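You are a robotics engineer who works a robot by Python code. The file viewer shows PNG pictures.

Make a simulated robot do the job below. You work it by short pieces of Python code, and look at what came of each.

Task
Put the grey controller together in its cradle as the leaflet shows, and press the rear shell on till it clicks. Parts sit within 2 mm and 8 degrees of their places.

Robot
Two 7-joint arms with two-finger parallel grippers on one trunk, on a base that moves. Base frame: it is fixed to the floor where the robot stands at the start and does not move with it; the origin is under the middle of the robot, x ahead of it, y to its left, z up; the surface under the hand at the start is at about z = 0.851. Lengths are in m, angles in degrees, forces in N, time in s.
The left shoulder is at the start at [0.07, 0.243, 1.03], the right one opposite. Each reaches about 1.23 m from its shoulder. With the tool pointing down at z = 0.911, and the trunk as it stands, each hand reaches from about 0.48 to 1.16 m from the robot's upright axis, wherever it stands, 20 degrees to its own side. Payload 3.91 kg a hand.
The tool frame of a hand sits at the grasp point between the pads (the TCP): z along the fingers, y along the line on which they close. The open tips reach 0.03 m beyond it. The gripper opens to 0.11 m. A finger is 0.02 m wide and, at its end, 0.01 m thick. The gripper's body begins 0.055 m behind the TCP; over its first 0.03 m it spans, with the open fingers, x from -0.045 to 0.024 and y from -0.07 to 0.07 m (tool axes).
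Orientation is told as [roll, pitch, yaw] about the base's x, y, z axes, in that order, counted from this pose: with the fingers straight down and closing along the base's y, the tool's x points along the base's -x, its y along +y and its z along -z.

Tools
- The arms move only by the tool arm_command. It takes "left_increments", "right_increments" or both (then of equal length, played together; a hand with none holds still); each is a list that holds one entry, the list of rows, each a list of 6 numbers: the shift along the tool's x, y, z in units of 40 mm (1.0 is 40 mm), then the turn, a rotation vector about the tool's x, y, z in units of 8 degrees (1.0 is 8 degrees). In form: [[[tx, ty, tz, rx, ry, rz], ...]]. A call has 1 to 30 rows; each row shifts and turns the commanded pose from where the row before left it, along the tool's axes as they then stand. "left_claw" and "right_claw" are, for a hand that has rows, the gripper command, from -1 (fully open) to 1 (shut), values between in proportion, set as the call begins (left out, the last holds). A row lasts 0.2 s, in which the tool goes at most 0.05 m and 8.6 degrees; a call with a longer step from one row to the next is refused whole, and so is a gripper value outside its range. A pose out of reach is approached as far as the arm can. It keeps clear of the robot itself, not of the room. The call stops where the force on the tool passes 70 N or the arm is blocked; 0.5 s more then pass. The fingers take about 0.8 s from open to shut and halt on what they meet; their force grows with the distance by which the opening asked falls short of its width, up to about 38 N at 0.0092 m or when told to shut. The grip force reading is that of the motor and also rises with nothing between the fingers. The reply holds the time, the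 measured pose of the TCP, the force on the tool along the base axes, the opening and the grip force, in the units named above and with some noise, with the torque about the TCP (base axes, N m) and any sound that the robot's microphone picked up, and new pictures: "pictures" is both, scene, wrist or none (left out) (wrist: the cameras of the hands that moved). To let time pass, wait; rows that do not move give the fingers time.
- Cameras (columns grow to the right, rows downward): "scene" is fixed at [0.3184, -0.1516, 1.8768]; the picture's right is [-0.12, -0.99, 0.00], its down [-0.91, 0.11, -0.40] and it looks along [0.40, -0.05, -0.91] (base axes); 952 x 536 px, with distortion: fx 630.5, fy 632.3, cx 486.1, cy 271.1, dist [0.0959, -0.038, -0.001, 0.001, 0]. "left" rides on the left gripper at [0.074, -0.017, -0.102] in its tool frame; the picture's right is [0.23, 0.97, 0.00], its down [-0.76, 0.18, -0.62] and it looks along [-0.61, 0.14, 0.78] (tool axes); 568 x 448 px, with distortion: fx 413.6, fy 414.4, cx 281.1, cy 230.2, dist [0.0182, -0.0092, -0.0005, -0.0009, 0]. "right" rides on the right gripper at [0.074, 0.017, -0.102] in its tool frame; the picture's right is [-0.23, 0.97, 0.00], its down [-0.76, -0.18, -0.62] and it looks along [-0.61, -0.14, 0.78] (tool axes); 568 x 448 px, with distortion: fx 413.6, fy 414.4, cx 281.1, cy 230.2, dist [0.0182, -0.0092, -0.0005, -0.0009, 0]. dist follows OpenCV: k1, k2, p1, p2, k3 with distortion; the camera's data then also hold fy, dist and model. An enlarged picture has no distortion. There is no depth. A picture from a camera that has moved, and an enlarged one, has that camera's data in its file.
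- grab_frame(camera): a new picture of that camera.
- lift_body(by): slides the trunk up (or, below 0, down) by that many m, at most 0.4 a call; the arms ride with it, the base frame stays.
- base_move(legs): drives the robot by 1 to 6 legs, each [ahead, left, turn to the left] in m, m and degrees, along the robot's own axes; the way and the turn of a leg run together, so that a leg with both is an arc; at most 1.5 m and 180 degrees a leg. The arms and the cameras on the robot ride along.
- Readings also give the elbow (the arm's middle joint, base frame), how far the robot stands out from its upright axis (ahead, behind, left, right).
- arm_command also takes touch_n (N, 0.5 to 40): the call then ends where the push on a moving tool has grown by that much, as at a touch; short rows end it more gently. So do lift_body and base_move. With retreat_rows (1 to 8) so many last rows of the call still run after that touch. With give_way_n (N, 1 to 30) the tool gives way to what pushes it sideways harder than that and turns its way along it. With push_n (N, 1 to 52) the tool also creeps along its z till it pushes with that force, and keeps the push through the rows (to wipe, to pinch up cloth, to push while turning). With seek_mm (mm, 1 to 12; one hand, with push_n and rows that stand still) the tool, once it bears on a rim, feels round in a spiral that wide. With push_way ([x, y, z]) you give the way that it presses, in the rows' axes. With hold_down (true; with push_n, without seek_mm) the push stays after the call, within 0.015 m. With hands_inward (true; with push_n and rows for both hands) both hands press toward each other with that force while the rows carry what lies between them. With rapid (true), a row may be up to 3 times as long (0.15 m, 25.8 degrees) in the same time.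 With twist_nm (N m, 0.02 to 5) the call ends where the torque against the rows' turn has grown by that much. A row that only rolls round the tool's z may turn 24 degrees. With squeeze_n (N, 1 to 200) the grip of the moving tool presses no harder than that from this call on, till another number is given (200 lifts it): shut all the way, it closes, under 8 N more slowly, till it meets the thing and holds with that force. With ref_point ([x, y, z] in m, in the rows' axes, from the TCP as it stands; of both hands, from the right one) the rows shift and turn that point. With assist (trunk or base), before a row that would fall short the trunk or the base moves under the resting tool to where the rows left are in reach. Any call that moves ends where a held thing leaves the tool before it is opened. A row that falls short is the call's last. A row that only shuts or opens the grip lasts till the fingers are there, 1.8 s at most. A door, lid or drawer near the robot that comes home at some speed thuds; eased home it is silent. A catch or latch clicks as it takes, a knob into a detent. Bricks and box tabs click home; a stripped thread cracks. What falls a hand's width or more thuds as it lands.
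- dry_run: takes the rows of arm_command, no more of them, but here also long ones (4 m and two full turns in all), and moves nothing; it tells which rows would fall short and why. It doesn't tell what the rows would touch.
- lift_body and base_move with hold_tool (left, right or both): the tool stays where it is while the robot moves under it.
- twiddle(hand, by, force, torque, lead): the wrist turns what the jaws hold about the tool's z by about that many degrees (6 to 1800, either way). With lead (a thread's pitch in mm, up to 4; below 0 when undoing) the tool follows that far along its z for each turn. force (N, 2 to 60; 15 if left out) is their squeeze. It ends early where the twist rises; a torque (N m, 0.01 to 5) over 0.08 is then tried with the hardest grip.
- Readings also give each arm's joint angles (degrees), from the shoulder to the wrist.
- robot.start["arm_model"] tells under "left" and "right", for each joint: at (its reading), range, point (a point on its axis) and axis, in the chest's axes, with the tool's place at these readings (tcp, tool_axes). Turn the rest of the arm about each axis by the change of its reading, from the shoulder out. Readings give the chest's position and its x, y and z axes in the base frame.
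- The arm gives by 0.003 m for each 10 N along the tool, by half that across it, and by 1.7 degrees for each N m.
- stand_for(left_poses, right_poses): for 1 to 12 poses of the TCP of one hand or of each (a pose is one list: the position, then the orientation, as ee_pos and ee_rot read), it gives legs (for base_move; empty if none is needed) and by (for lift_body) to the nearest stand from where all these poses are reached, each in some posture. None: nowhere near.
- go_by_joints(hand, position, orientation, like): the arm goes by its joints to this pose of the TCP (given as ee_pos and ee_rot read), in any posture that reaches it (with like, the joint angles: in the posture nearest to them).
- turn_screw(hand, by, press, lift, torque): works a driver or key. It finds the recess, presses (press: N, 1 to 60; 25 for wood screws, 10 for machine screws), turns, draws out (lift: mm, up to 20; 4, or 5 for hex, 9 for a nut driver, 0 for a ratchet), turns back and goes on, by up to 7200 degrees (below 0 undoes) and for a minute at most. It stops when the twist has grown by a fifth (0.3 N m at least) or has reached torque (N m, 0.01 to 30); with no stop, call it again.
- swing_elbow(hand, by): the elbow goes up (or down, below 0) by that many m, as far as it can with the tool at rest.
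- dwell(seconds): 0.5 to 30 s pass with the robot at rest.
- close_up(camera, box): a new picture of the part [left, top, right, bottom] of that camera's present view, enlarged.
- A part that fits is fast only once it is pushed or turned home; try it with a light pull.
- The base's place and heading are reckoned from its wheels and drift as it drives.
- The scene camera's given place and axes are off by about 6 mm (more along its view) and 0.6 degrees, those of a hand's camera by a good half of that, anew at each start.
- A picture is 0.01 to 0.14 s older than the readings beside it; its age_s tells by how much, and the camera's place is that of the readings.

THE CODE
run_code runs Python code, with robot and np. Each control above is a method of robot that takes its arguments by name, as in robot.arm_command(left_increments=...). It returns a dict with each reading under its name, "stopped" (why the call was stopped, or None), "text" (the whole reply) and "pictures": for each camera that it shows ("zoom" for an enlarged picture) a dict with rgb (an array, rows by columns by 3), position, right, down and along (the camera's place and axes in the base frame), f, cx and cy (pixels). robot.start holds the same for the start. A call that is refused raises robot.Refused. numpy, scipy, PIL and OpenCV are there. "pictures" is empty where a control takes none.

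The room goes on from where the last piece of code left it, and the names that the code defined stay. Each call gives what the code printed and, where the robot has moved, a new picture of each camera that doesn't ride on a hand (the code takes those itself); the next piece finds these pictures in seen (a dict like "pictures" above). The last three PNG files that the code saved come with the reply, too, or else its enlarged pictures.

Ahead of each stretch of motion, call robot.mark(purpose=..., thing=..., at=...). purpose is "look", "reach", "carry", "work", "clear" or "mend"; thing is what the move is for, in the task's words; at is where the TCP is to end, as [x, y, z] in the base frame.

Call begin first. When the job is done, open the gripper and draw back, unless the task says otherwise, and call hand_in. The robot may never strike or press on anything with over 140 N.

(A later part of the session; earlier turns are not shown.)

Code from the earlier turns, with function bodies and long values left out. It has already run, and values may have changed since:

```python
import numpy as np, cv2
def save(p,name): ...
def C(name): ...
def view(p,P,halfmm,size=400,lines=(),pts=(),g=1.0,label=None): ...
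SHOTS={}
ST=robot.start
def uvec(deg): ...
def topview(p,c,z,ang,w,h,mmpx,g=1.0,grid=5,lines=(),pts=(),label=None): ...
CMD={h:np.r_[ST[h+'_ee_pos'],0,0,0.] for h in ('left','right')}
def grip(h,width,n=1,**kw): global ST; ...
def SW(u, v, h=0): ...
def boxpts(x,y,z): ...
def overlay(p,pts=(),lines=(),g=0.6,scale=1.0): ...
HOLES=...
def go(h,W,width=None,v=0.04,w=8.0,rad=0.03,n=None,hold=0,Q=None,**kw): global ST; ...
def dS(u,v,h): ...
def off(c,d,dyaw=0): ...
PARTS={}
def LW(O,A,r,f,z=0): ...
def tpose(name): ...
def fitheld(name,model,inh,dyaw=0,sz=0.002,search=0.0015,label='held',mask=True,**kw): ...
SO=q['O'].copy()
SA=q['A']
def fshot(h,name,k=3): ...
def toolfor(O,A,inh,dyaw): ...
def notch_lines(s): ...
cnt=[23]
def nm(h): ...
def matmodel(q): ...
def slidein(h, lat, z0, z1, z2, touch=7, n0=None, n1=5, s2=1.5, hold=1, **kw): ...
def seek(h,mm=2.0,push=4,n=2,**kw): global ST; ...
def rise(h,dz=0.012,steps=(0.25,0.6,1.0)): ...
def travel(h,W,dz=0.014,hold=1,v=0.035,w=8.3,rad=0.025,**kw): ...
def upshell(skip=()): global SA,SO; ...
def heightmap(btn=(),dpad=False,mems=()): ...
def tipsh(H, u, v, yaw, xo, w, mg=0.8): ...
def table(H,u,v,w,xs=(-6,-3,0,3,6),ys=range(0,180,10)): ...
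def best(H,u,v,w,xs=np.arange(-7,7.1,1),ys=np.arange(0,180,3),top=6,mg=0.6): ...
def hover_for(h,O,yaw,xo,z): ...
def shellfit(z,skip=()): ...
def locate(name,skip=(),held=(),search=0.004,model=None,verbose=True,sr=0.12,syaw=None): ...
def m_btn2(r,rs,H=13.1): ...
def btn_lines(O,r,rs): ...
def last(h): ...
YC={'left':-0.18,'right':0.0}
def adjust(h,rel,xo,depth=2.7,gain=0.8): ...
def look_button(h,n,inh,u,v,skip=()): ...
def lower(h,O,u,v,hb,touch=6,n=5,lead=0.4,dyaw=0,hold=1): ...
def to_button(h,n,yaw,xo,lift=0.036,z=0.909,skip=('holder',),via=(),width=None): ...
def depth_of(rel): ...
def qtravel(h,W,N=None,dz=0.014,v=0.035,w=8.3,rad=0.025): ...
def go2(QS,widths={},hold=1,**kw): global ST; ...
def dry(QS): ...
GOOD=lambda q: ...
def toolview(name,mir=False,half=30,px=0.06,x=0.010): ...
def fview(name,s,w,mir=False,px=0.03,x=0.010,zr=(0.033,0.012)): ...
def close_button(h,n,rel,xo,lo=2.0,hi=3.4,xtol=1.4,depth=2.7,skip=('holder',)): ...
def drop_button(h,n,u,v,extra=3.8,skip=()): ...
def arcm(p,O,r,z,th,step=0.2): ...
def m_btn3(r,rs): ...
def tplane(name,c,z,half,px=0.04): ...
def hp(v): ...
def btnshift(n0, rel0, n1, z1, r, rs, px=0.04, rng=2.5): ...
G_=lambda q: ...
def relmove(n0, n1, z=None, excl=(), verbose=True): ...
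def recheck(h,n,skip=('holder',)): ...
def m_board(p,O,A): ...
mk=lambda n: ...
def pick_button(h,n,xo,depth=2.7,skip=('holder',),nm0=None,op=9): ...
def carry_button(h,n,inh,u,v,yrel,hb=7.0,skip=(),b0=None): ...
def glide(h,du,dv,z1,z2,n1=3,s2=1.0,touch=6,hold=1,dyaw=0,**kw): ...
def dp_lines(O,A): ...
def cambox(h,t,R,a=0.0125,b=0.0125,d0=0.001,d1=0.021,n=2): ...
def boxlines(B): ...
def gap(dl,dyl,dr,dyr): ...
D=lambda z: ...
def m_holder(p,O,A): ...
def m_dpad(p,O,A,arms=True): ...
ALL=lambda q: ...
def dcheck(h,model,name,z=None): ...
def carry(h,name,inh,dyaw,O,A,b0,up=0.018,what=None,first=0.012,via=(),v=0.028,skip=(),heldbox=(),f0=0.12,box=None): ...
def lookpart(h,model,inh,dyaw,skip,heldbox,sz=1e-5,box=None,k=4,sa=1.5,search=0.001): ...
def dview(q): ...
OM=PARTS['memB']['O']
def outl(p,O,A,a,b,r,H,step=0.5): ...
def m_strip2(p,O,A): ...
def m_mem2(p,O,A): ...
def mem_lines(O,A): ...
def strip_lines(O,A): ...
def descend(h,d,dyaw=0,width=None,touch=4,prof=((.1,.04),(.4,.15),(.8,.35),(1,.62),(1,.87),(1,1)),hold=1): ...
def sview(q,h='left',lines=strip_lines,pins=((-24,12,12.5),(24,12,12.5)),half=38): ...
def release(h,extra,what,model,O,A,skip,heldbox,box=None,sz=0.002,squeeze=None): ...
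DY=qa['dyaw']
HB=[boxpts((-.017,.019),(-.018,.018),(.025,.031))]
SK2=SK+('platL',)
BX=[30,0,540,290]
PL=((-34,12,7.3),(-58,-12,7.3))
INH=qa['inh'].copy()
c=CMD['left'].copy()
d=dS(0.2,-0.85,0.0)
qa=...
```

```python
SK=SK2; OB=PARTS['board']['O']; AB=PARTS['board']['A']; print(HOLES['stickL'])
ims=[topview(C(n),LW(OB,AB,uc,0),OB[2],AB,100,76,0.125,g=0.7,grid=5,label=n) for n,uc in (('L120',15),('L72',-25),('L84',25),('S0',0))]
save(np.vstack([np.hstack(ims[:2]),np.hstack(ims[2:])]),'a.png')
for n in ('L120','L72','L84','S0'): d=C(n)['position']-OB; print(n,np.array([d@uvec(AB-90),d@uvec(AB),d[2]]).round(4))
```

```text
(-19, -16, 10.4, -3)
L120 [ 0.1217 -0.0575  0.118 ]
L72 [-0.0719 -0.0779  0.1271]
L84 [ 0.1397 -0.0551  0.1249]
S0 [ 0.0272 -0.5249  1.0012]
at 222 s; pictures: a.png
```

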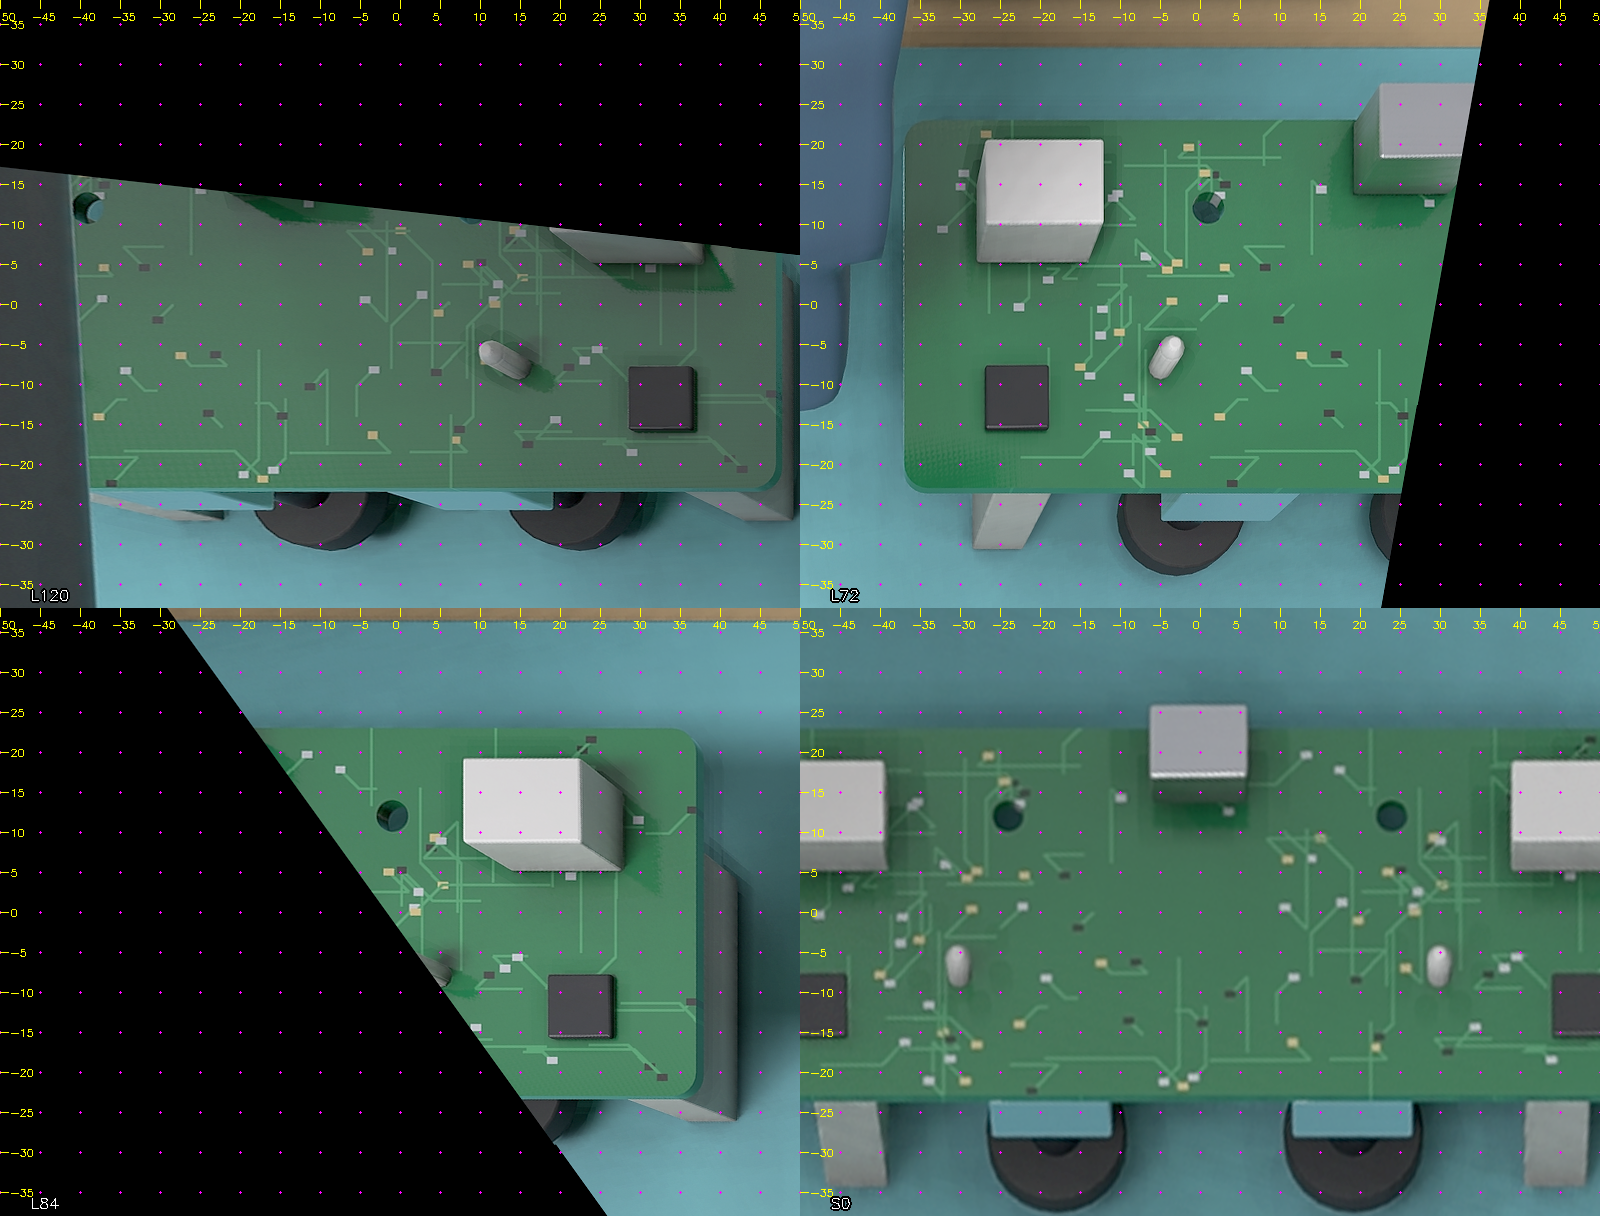

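```python
c=CMD['left']; T=hover_for('left',OB,AB+90,0.0,0.934)
robot.mark(purpose='reach',thing='green board',at=[float(T[0]),float(T[1]),0.913])
a=c.copy(); a[2]+=0.03; a[:2]+=(T-c)[:2]*0.2; b=T.copy(); b[2]=0.955; b[:2]-=(T-c)[:2]*0.15
travel('left',[a,b,T],dz=0.014,v=0.03)
qb=dcheck('left',m_board,'board'); LH=last('left'); save(overlay(C(LH),pts=[SHOTS[LH]['E']],scale=0.7),'b.png')
z=upshell(SK); save(topview(z,SW(0,-10),SO[2]+0.003,SA,190,120,0.2,g=0.7,grid=0),'c.png')
qm=dcheck('right',m_mem2,'memB'); t,R,yaw=tpose(last('right'))
tg=toolfor(qm['O'],qm['A']-90,(2.3,YC['right'],29.5),0); d=tg[:3]-t; d[:2]*=0.7; print(d*1e3,tg[5]-yaw)
robot.mark(purpose='reach',thing='square blue membrane',at=[float(x) for x in tg[:3]])
descend('right',d,tg[5]-yaw,width=0.042,touch=3,prof=((.1,.04),(.4,.15),(.8,.35),(1,.6),(1,.8),(1,.92),(1,.97),(1,1)))
qm=dcheck('right',m_mem2,'memB'); n_open=last('right')
save(view(C(n_open),OM,36,600,lines=mem_lines(qm['O'],qm['A']),g=0.8),'a.png')
```

```text
13 rows
left t 225.1 pos [ 0.8225 -0.0138  0.9357] rot [-1.000e-01  1.000e-01  1.022e+02] | -cmd [ 1.  -3.9 -1.1] [-0.1  0.1 -0.4] F [-0.6, 0.1, -0.7] M [-0.01, 0.01, -0.03] w 0.0377 grip 0.0 q [99.1, 24.1, -91.5, 89.8, -82.3, 91.8, -12.0]
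   ["left joints allow a turn about the tool's z of: [160.0, -200.0]"]
L130 score 0.60 inl 423/481 rms 0.032 dd [3.  0.4 0.7] [-0.01  0.15 -0.05] sd [0.06 0.11 0.06]
   tool [ 0.8217 -0.0133  0.9368] [-0.12 0.01 102.27] -cmd [ 0.2 -3.4 -0. ] tips at [-50.92 192.98  22.76]
board O [ 0.82297 -0.00891  0.8855 ] A 12.56 inl 402 / 422 rms 0.029 sd [0.01 0.02 0.01 0.01]
   in hand [-4.04 -2.05 51.29] -89.71  shell [-54.95 195.09   1.27] 0.1
shell O [ 0.64501 -0.10456  0.88424] A 13.32 inl 1493 / 1569 rms 0.035 sd [0.01 0.01 0.01 0.01]
shell moved [0.04 0.68 0.  ] 0.85
R131 score 0.58 inl 741/769 rms 0.049 dd [-1.6  1.5 -1.3] [ 0.1  -0.07 -0.02] sd [0.2  0.16 0.05]
   tool [ 0.6907 -0.3449  0.9018] [0.25 0.28 -41.29] -cmd [-1.7 -0.8  2. ] tips at [244.24 -10.9  -12.22]
memB O [ 0.6871  -0.34161  0.8539 ] A 48.64 inl 601 / 611 rms 0.041 sd [0.01 0.01 0.01 0.04]
   in hand [ 4.65 -0.07 47.94] 89.93  shell [240.37 -13.64 -30.34] 35.33
[ -1.20167833   1.3684007  -18.41329548] -0.07211014684119732
9 rows
right t 227.5 pos [ 0.6898 -0.3446  0.8826] rot [  0.2   0.2 -41.3] | -cmd [-1.3 -1.9  1.2] [0.2 0.2 0.1] F [0.7, -0.2, 0.5] M [-0.06, -0.03, 0.03] w 0.0419 grip 0.0 q [-48.8, 124.4, 43.9, 115.4, -74.1, 71.5, -90.5]
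   ["right joints allow a turn about the tool's z of: [270.0, -80.0]"]
R132 score 0.82 inl 713/758 rms 0.045 dd [-0.9  0.5 -1.4] [ 0.04 -0.02 -0.02] sd [0.15 0.13 0.04]
   tool [ 0.6896 -0.3444  0.8837] [0.13 0.24 -41.31] -cmd [-1.5 -1.7  2.3] tips at [243.57 -11.86 -30.35]
memB O [ 0.6871  -0.34161  0.8539 ] A 48.6 inl 603 / 632 rms 0.042 sd [0.01 0.01 0.01 0.04]
   in hand [ 3.63  0.4  29.8 ] 89.91  shell [240.37 -13.64 -30.34] 35.29
at 227 s; pictures: scene, b.png, c.png, a.png
```

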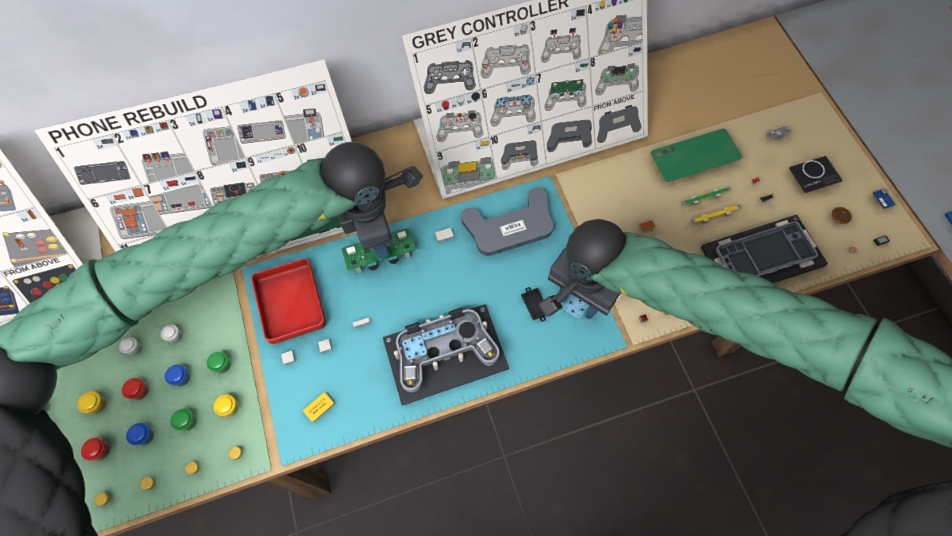

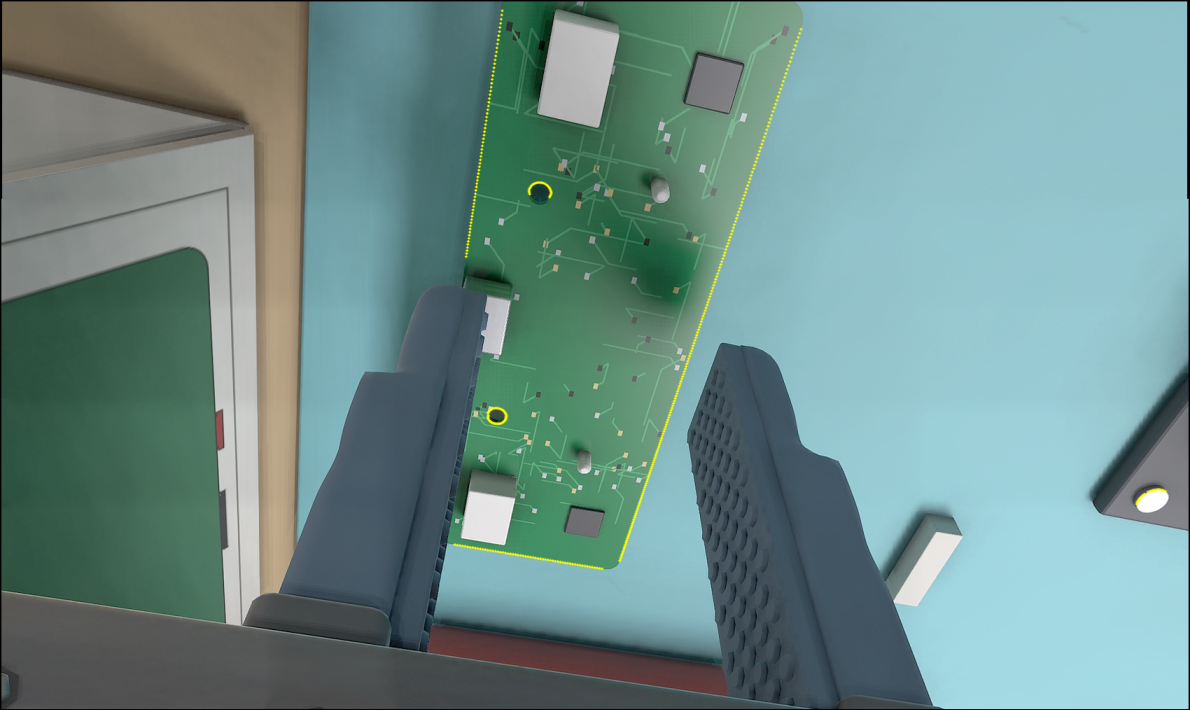

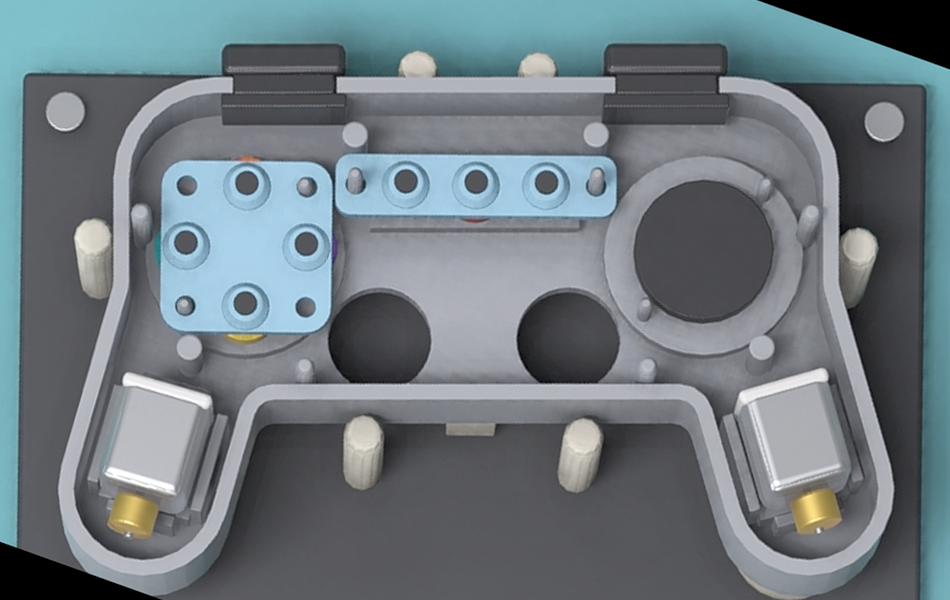

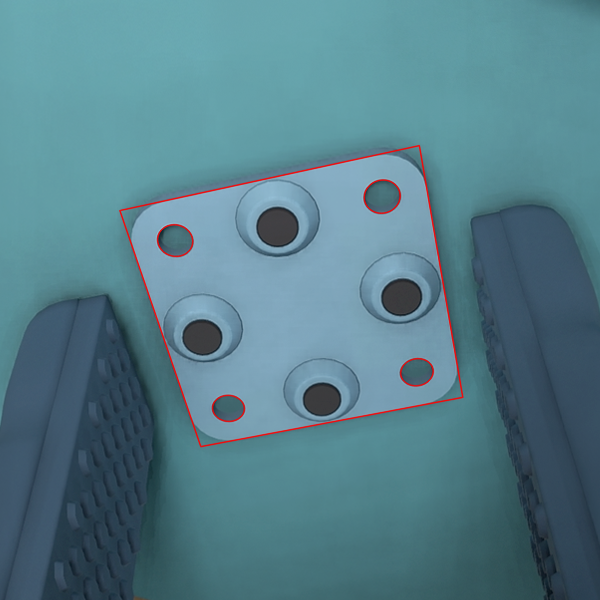

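```python
t,R,yaw=tpose(last('right')); d=R@np.array([1.2,0.3,0.0]); c=CMD['right'].copy(); go('right',None,Q=[off(c,d/1000)],hold=1)
qm=dcheck('right',m_mem2,'memB')
if 29.2<qm['inh'][2]<30.35:
    grip('right',0.0,squeeze_n=15)
    m=fshot('right',nm('right')); p=relmove('R%d'%(cnt[0]-1),m['name'],excl=[boxpts((-.018,.022),(-.019,.019),(.024,.031))])
    qm=fitheld(m['name'],m_mem2,qm['inh'],dyaw=qm['dyaw'],sz=0.002,sa=2,search=0.0015)
save(view(C(last('right')),OM,32,700,lines=mem_lines(qm['O'],qm['A']),g=0.8),'a.png')
```

```text
2 rows
right t 227.9 pos [ 0.6893 -0.3444  0.8826] rot [  0.2   0.1 -41.2] | -cmd [-1.1 -2.7  1.2] [0.2 0.1 0.2] F [1.5, -0.5, 2.8] M [-0.07, -0.02, 0.04] w 0.0419 grip 0.1 q [-48.7, 124.4, 43.9, 115.5, -74.2, 71.5, -90.4]
   ["right joints allow a turn about the tool's z of: [270.0, -80.0]"]
R133 score 0.83 inl 709/757 rms 0.046 dd [-0.9  0.4 -1.5] [ 0.03 -0.01 -0.02] sd [0.16 0.13 0.05]
   tool [ 0.6892 -0.3442  0.8837] [0.09 0.17 -41.25] -cmd [-1.2 -2.5  2.3] tips at [243.32 -12.22 -30.35]
memB O [ 0.6871  -0.34161  0.8539 ] A 48.61 inl 599 / 632 rms 0.043 sd [0.01 0.01 0.01 0.04]
   in hand [ 3.22  0.55 29.8 ] 89.86  shell [240.37 -13.64 -30.34] 35.3
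right t 228.9 pos [ 0.688  -0.342   0.8836] rot [ -0.1   0.1 -41.8] | -cmd [-2.4 -0.3  2.2] [-0.1  0.1 -0.4] F [1.5, 0.6, 2.6] M [-0.07, -0.02, 0.0] w 0.0334 grip 13.1 q [-48.7, 124.6, 43.8, 115.6, -74.2, 71.6, -89.9]
   ["right joints allow a turn about the tool's z of: [270.0, -80.0]"]
relmove 28 / 29 shift [-0.82  0.66 -0.12] rot [ -0.07   0.11 -41.71]
held O [ 0.68661 -0.34205  0.85396] A 48.48 inl 501 / 543 rms 0.052 sd [0.03 0.03 0.07 0.04]
   in hand [2.280e+00 1.000e-02 2.962e+01] 90.19  shell [240.69 -14.21 -30.28] 35.17
at 229 s; pictures: scene, a.png
```

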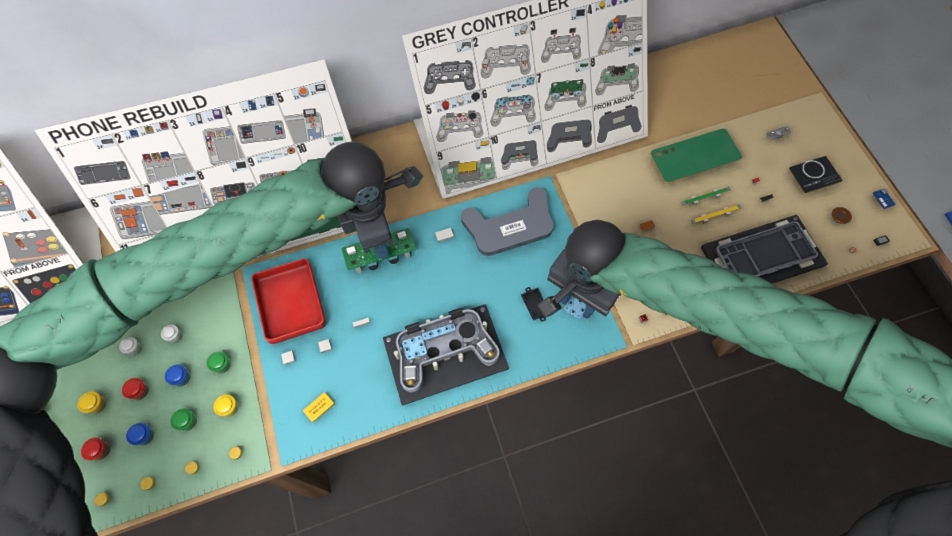

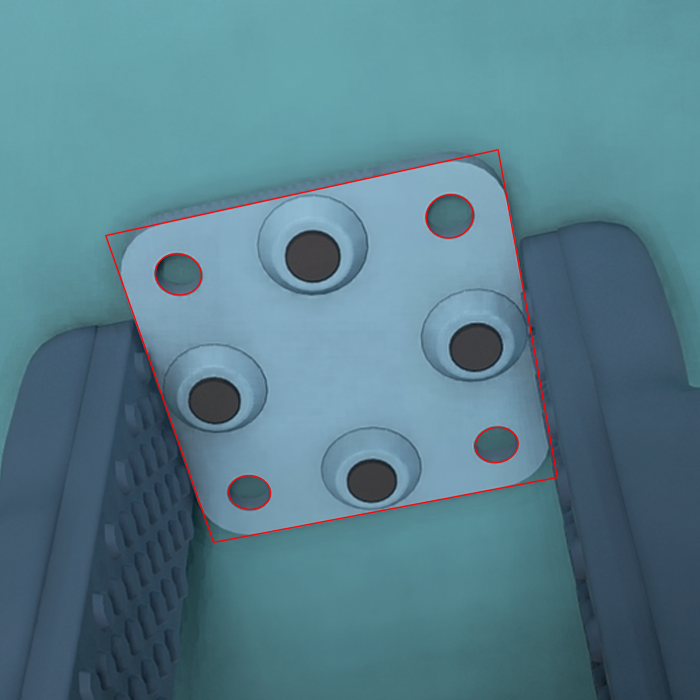

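```python
INH=qm['inh'].copy(); DY=qm['dyaw']; HB=[boxpts((-.016,.020),(-.018,.018),(.025,.031))]
SK2=SK+('platR',); BXR=[28,0,538,290]; PR=((58,12,7.3),(34,-12,7.3))
carry('right','memB',INH,DY,SW(46,0,21.0),SA,np.array([-0.0028,0.0018,0.0023]),what='square blue membrane onto its pins',up=0.016,first=0.015,f0=0.1)
qm=lookpart('right',m_mem2,INH,DY,SK2,HB,sz=0.001,box=BXR)
save(sview(qm,'right',mem_lines,PR,40),'a.png')
```

```text
12 rows
right t 231.7 pos [ 0.6574 -0.1535  0.9357] rot [ -0.3   0.4 -76.8] | -cmd [-1.5 -0.2  3.1] [-0.3  0.4  0.1] F [-0.3, -0.7, 0.9] M [-0.03, -0.03, -0.02] w 0.0334 grip 12.7 q [-45.9, 142.5, 48.0, 119.1, -64.1, 65.3, -40.1]
   ["right joints allow a turn about the tool's z of: [210.0, -130.0]"]
R135 score 0.71 inl 463/497 rms 0.042 dd [-1.1  1.4 -0.6] [ 0.    0.02 -0.07] sd [0.21 0.16 0.08]
   tool [ 0.6568 -0.1553  0.9363] [-0.20 0.32 -76.77] -cmd [-2.2 -1.9  3.7] tips at [51.88 -0.35 22.24]
   part at [49.6  -0.34 22.44] yaw-SA -90.08
held O [ 0.65612 -0.15309  0.90639] A 13.43 inl 484 / 547 rms 0.051 sd [0.01 0.04 0.07 0.04]
   in hand [ 2.09e+00 -1.00e-02  2.99e+01] 90.2  shell [49.79 -0.36 22.16] 0.12
at 232 s; pictures: scene, a.png
```

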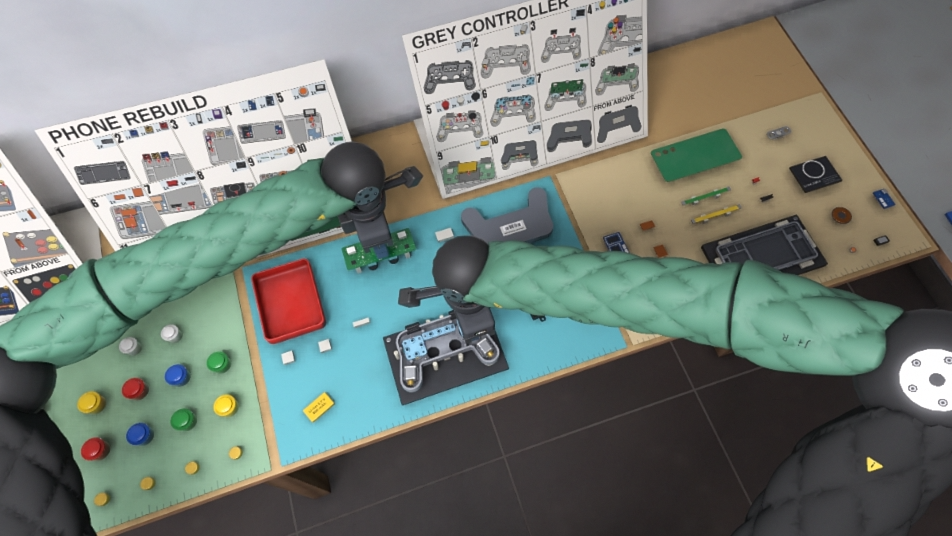

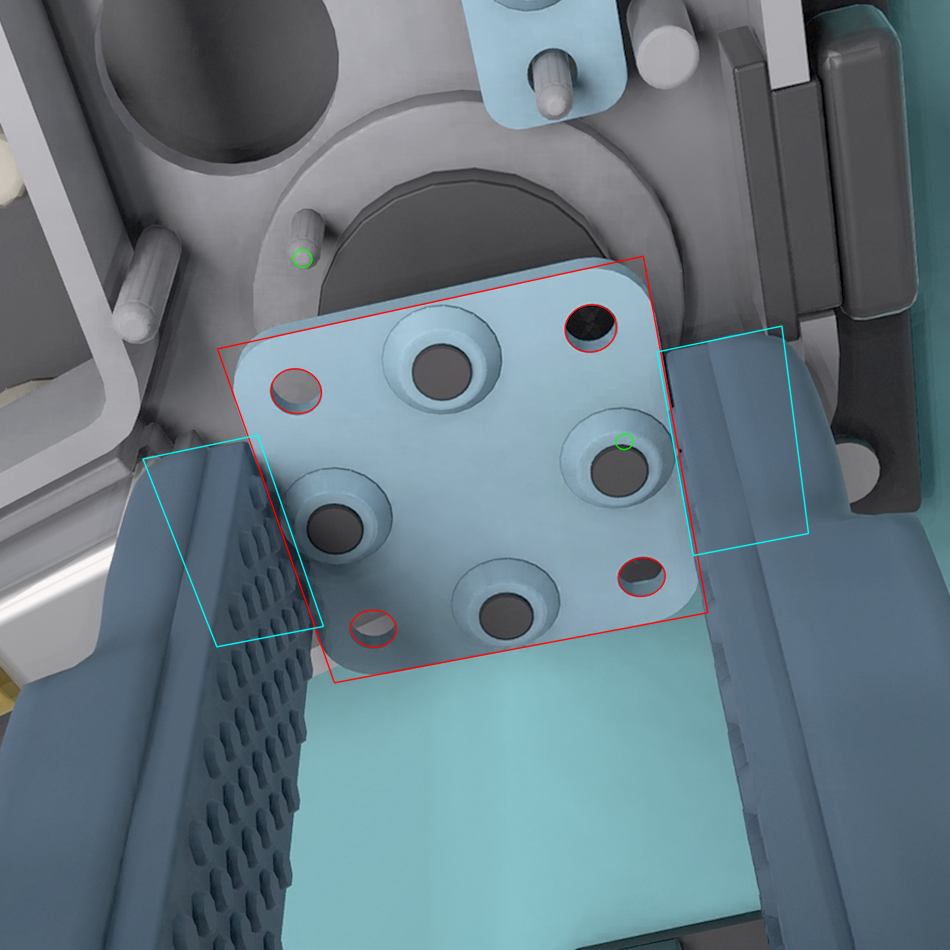

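```python
INH=np.array([2.18,0.0,29.78])
lower('right',qm['O'],46.7,-0.1,15.5,dyaw=-0.1,n=4,touch=4)
qm=lookpart('right',m_mem2,INH,DY,SK2,HB,sz=0.0003,box=BXR); save(sview(qm,'right',mem_lines,PR,40),'a.png')
```

```text
5 rows
right t 232.8 pos [ 0.6588 -0.1503  0.9278] rot [ -0.3   0.3 -76.8] | -cmd [ 0.4 -0.   1.9] [-0.3  0.3  0.2] F [-0.5, -0.7, 0.4] M [0.01, 0.02, -0.02] w 0.0334 grip 13.1 q [-46.5, 143.1, 47.8, 119.1, -64.5, 64.5, -39.6]
   ["right joints allow a turn about the tool's z of: [210.0, -130.0]"]
R136 score 0.57 inl 554/593 rms 0.046 dd [-2.6  2.1 -1.6] [-0.06 -0.26  0.1 ] sd [0.11 0.12 0.05]
   tool [ 0.6571 -0.151   0.9284] [0.01 0.11 -76.71] -cmd [-1.4 -0.7  2.5] tips at [47.92  1.06 14.39]
   part at [45.74  1.06 14.41] yaw-SA -90.02
held O [ 0.65656 -0.14875  0.89882] A 13.44 inl 488 / 542 rms 0.049 sd [0.01 0.04 0.07 0.04]
   in hand [2.26e+00 1.00e-02 2.96e+01] 90.15  shell [45.66  1.07 14.59] 0.13
at 233 s; pictures: scene, a.png
```

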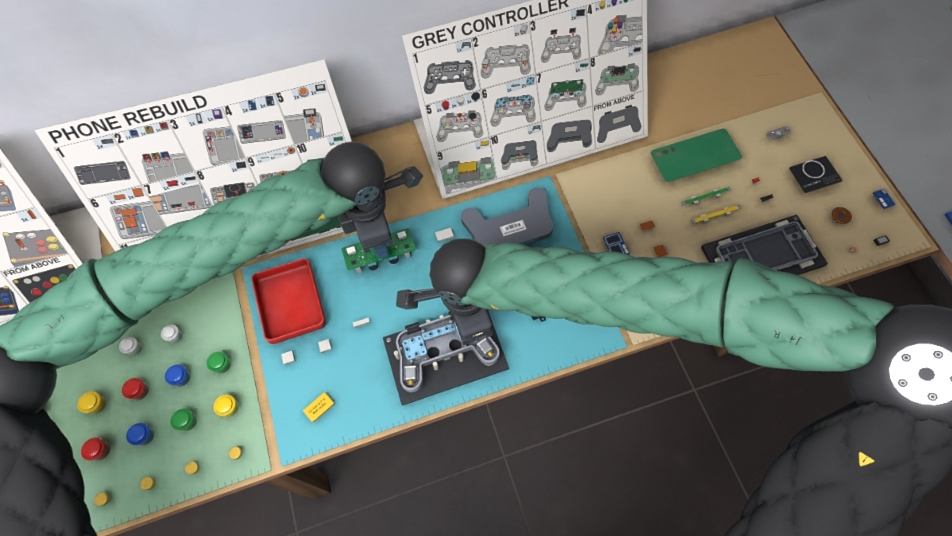

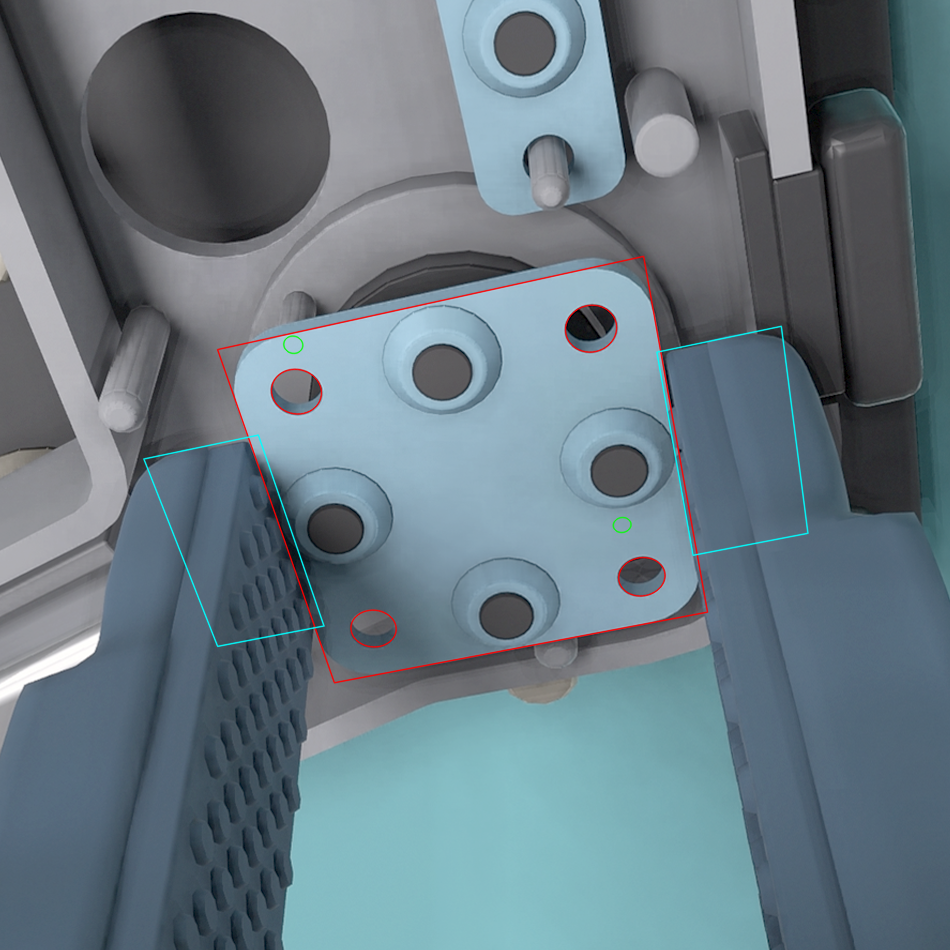

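```python
glide('right',0.12,-0.65,3.0,1.2,n1=3,s2=0.6,touch=4)
qm=lookpart('right',m_mem2,INH,DY,SK2,HB,sz=0.0003,box=BXR); save(sview(qm,'right',mem_lines,PR,40),'a.png')
```

```text
6 rows
right t 234.2 pos [ 0.6567 -0.1494  0.9249] rot [ -0.3   0.3 -76.8] | -cmd [-1.1  1.2  3.2] [-0.3  0.3  0.2] F [-0.3, -1.0, 0.2] M [0.02, -0.02, 0.03] w 0.0334 grip 12.4 q [-46.6, 143.2, 47.7, 119.4, -64.7, 64.2, -39.4]
   ["right joints allow a turn about the tool's z of: [210.0, -130.0]"]
R137 score 0.72 inl 574/627 rms 0.049 dd [-1.2  0.3 -1.5] [-0.12 -0.11  0.01] sd [0.11 0.12 0.05]
   tool [ 0.6557 -0.1508  0.9255] [-0.07 0.19 -76.72] -cmd [-2.2 -0.2  3.8] tips at [47.33 -0.31 11.51]
   part at [45.15 -0.31 11.53] yaw-SA -90.04
held O [ 0.6551  -0.14853  0.89587] A 13.45 inl 500 / 542 rms 0.051 sd [0.01 0.04 0.07 0.04]
   in hand [2.210e+00 1.000e-02 2.968e+01] 90.17  shell [45.12 -0.3  11.63] 0.13
at 234 s; pictures: scene, a.png
```

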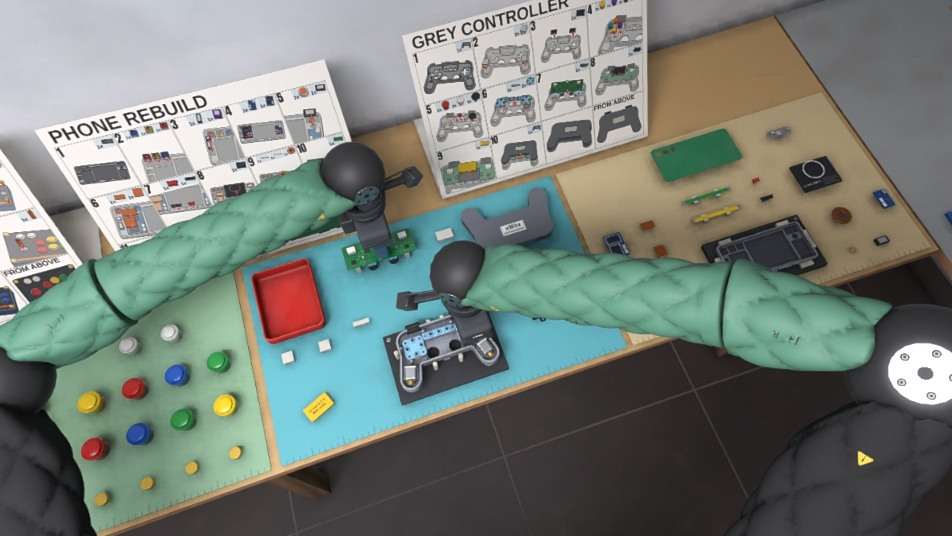

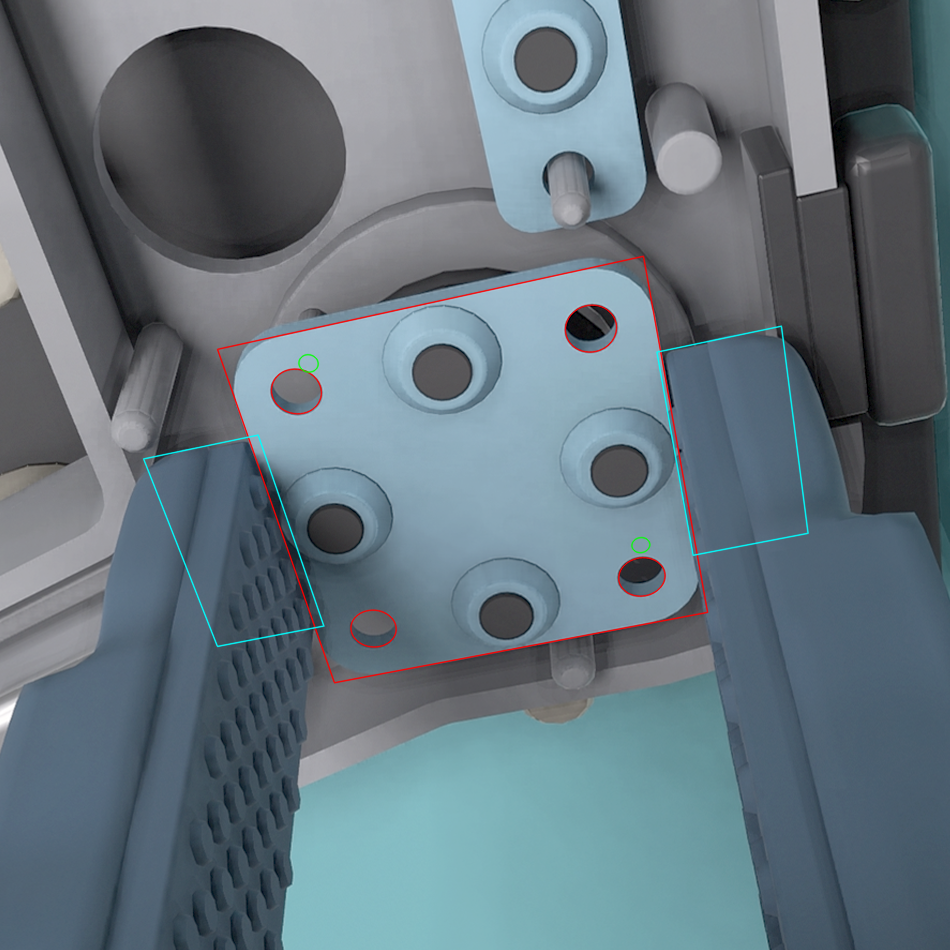

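```python
glide('right',0.5,0.1,0.6,0.4,n1=2,s2=0.6,touch=4)
qm=lookpart('right',m_mem2,INH,DY,SK2,HB,sz=0.0003,box=BXR); save(sview(qm,'right',mem_lines,PR,40),'a.png')
```

```text
4 rows
right t 235.2 pos [ 0.6571 -0.1506  0.9223] rot [ -0.3   0.3 -76.8] | -cmd [-1.   0.4  1.6] [-0.3  0.3  0.2] F [0.7, 0.8, 0.3] M [0.01, -0.04, -0.01] w 0.0334 grip 12.7 q [-46.7, 143.2, 47.6, 119.3, -64.8, 64.1, -39.4]
   ["right joints allow a turn about the tool's z of: [210.0, -130.0]"]
R138 score 0.60 inl 578/629 rms 0.049 dd [-2.8  0.2 -2.3] [-0.   -0.12  0.06] sd [0.11 0.12 0.05]
   tool [ 0.6561 -0.1509  0.924 ] [-0.07 0.16 -76.72] -cmd [-1.9  0.1  3.3] tips at [47.59  0.11  9.99]
   part at [45.41  0.11 10.01] yaw-SA -90.03
held O [ 0.65557 -0.14867  0.89438] A 13.46 inl 496 / 542 rms 0.051 sd [0.01 0.04 0.07 0.04]
   in hand [2.230e+00 1.000e-02 2.965e+01] 90.18  shell [45.36  0.12 10.14] 0.15
at 235 s; pictures: scene, a.png
```

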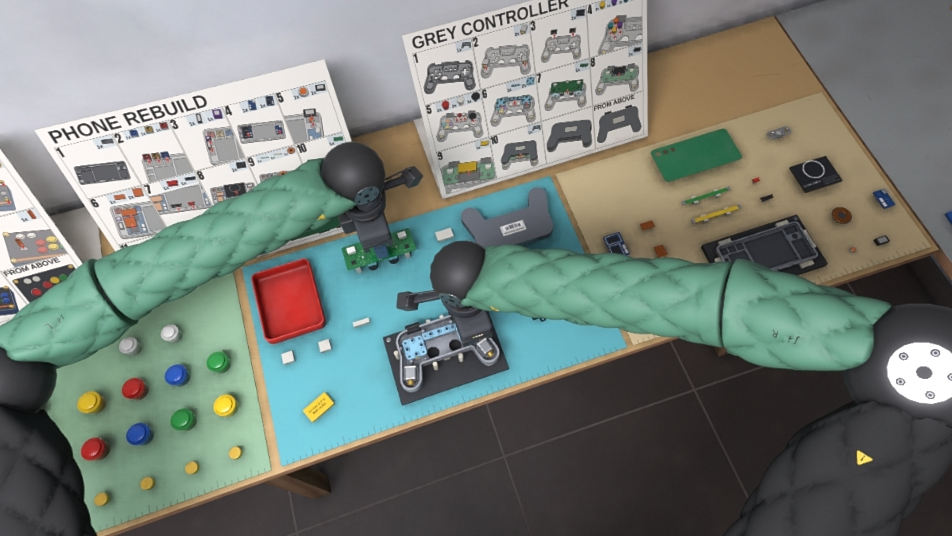

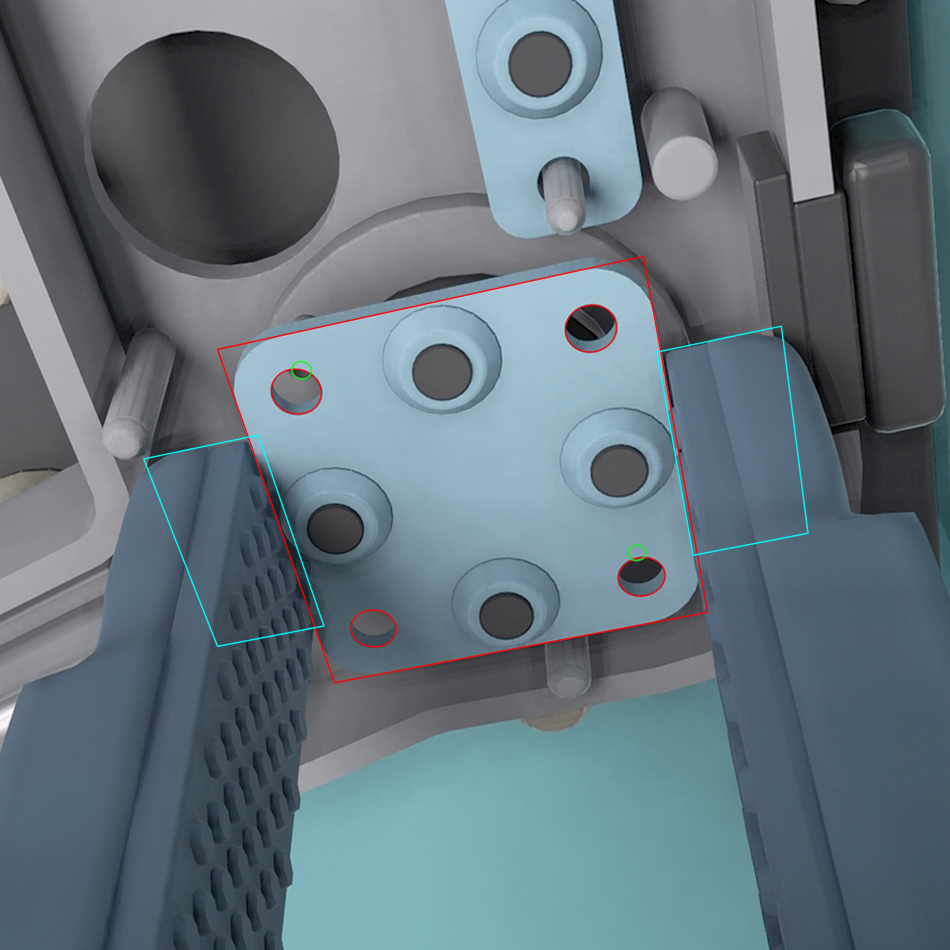

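```python
c=CMD['right'].copy(); d=dS(0.45,0.0,0.0); go('right',None,Q=[off(c,d*f) for f in (.5,1)],hold=1,touch_n=5)
qm=lookpart('right',m_mem2,INH,DY,SK2,HB,sz=0.0003,box=BXR); save(sview(qm,'right',mem_lines,PR,40),'a.png')
```

```text
3 rows
right t 236.0 pos [ 0.655  -0.1509  0.9239] rot [ -0.3   0.3 -76.8] | -cmd [-3.2  0.6  3.2] [-0.3  0.3  0.2] F [0.0, -0.7, -0.2] M [0.05, 0.01, 0.02] w 0.0334 grip 12.5 q [-46.6, 143.1, 47.5, 119.5, -64.8, 64.1, -39.4]
   ["right joints allow a turn about the tool's z of: [210.0, -130.0]"]
R139 score 0.71 inl 565/623 rms 0.049 dd [-1.5  1.2 -1.9] [-0.07 -0.16 -0.03] sd [0.11 0.12 0.05]
   tool [ 0.6551 -0.1516  0.9245] [-0.07 0.20 -76.72] -cmd [-3.  -0.1  3.8] tips at [48.   -1.   10.48]
   part at [45.82 -1.   10.51] yaw-SA -90.04
held O [ 0.65459 -0.14935  0.89484] A 13.44 inl 500 / 542 rms 0.051 sd [0.01 0.04 0.07 0.04]
   in hand [2.210e+00 1.000e-02 2.968e+01] 90.17  shell [45.79 -0.99 10.61] 0.13
at 236 s; pictures: scene, a.png
```

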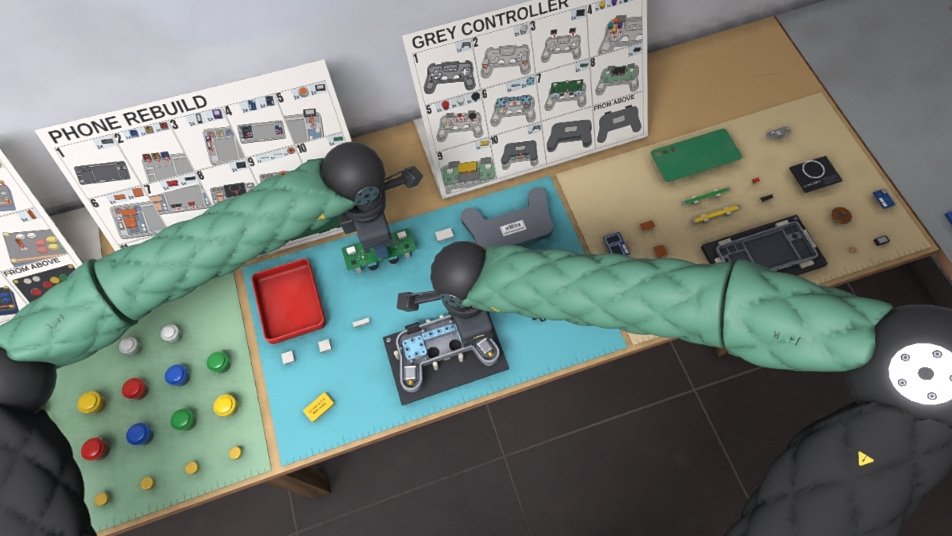

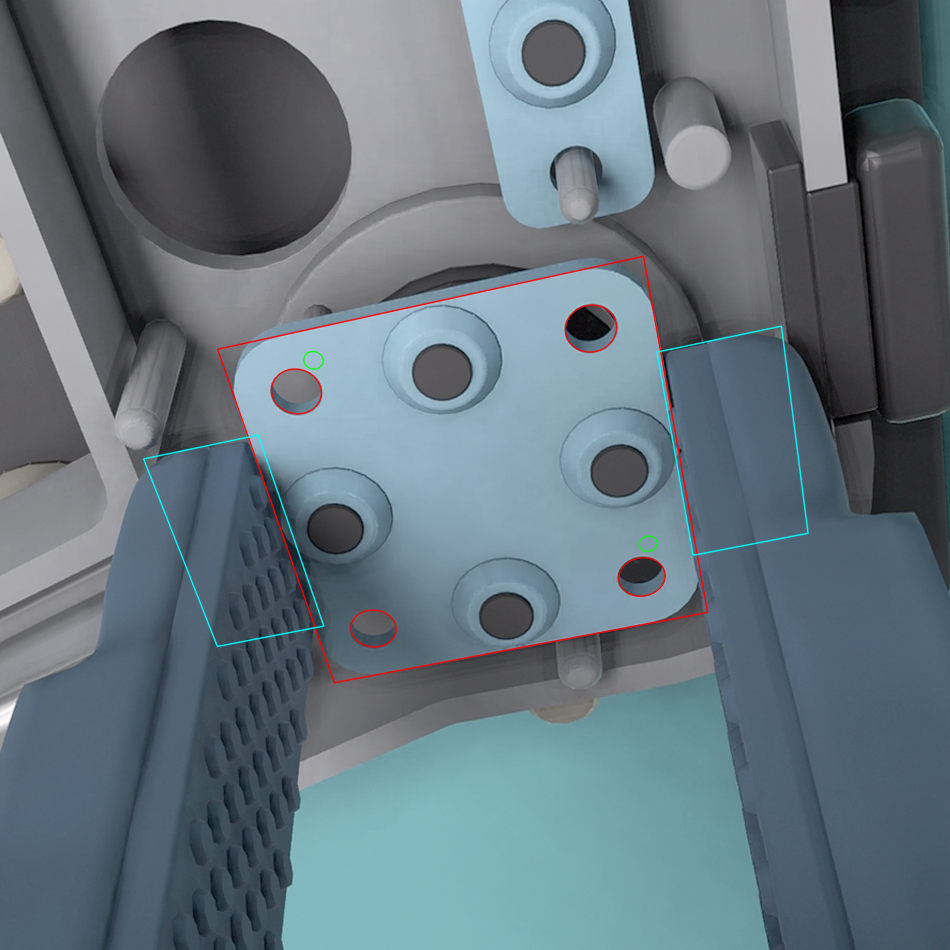

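```python
c=CMD['right'].copy(); d=dS(0.05,0.25,-0.05); go('right',None,Q=[off(c,d)],hold=1,touch_n=5)
qm=lookpart('right',m_mem2,INH,DY,SK2,HB,sz=0.0003,box=BXR); save(sview(qm,'right',mem_lines,PR,40),'a.png')
```

```text
2 rows
right t 236.6 pos [ 0.6551 -0.1509  0.9238] rot [ -0.3   0.3 -76.8] | -cmd [-3.3  0.5  3.2] [-0.3  0.3  0.2] F [1.0, 0.2, 0.0] M [-0.04, 0.0, -0.05] w 0.0334 grip 12.8 q [-46.6, 143.1, 47.5, 119.5, -64.8, 64.1, -39.4]
   ["right joints allow a turn about the tool's z of: [210.0, -130.0]"]
R140 score 0.70 inl 569/622 rms 0.049 dd [-1.6  1.2 -2. ] [-0.07 -0.16 -0.03] sd [0.11 0.12 0.05]
   tool [ 0.6552 -0.1515  0.9245] [-0.08 0.19 -76.72] -cmd [-3.2 -0.1  3.8] tips at [47.95 -0.94 10.44]
   part at [45.77 -0.94 10.46] yaw-SA -90.04
held O [ 0.65464 -0.14928  0.8948 ] A 13.45 inl 500 / 542 rms 0.051 sd [0.01 0.04 0.07 0.04]
   in hand [2.210e+00 1.000e-02 2.968e+01] 90.17  shell [45.74 -0.93 10.56] 0.13
at 237 s; pictures: scene, a.png
```

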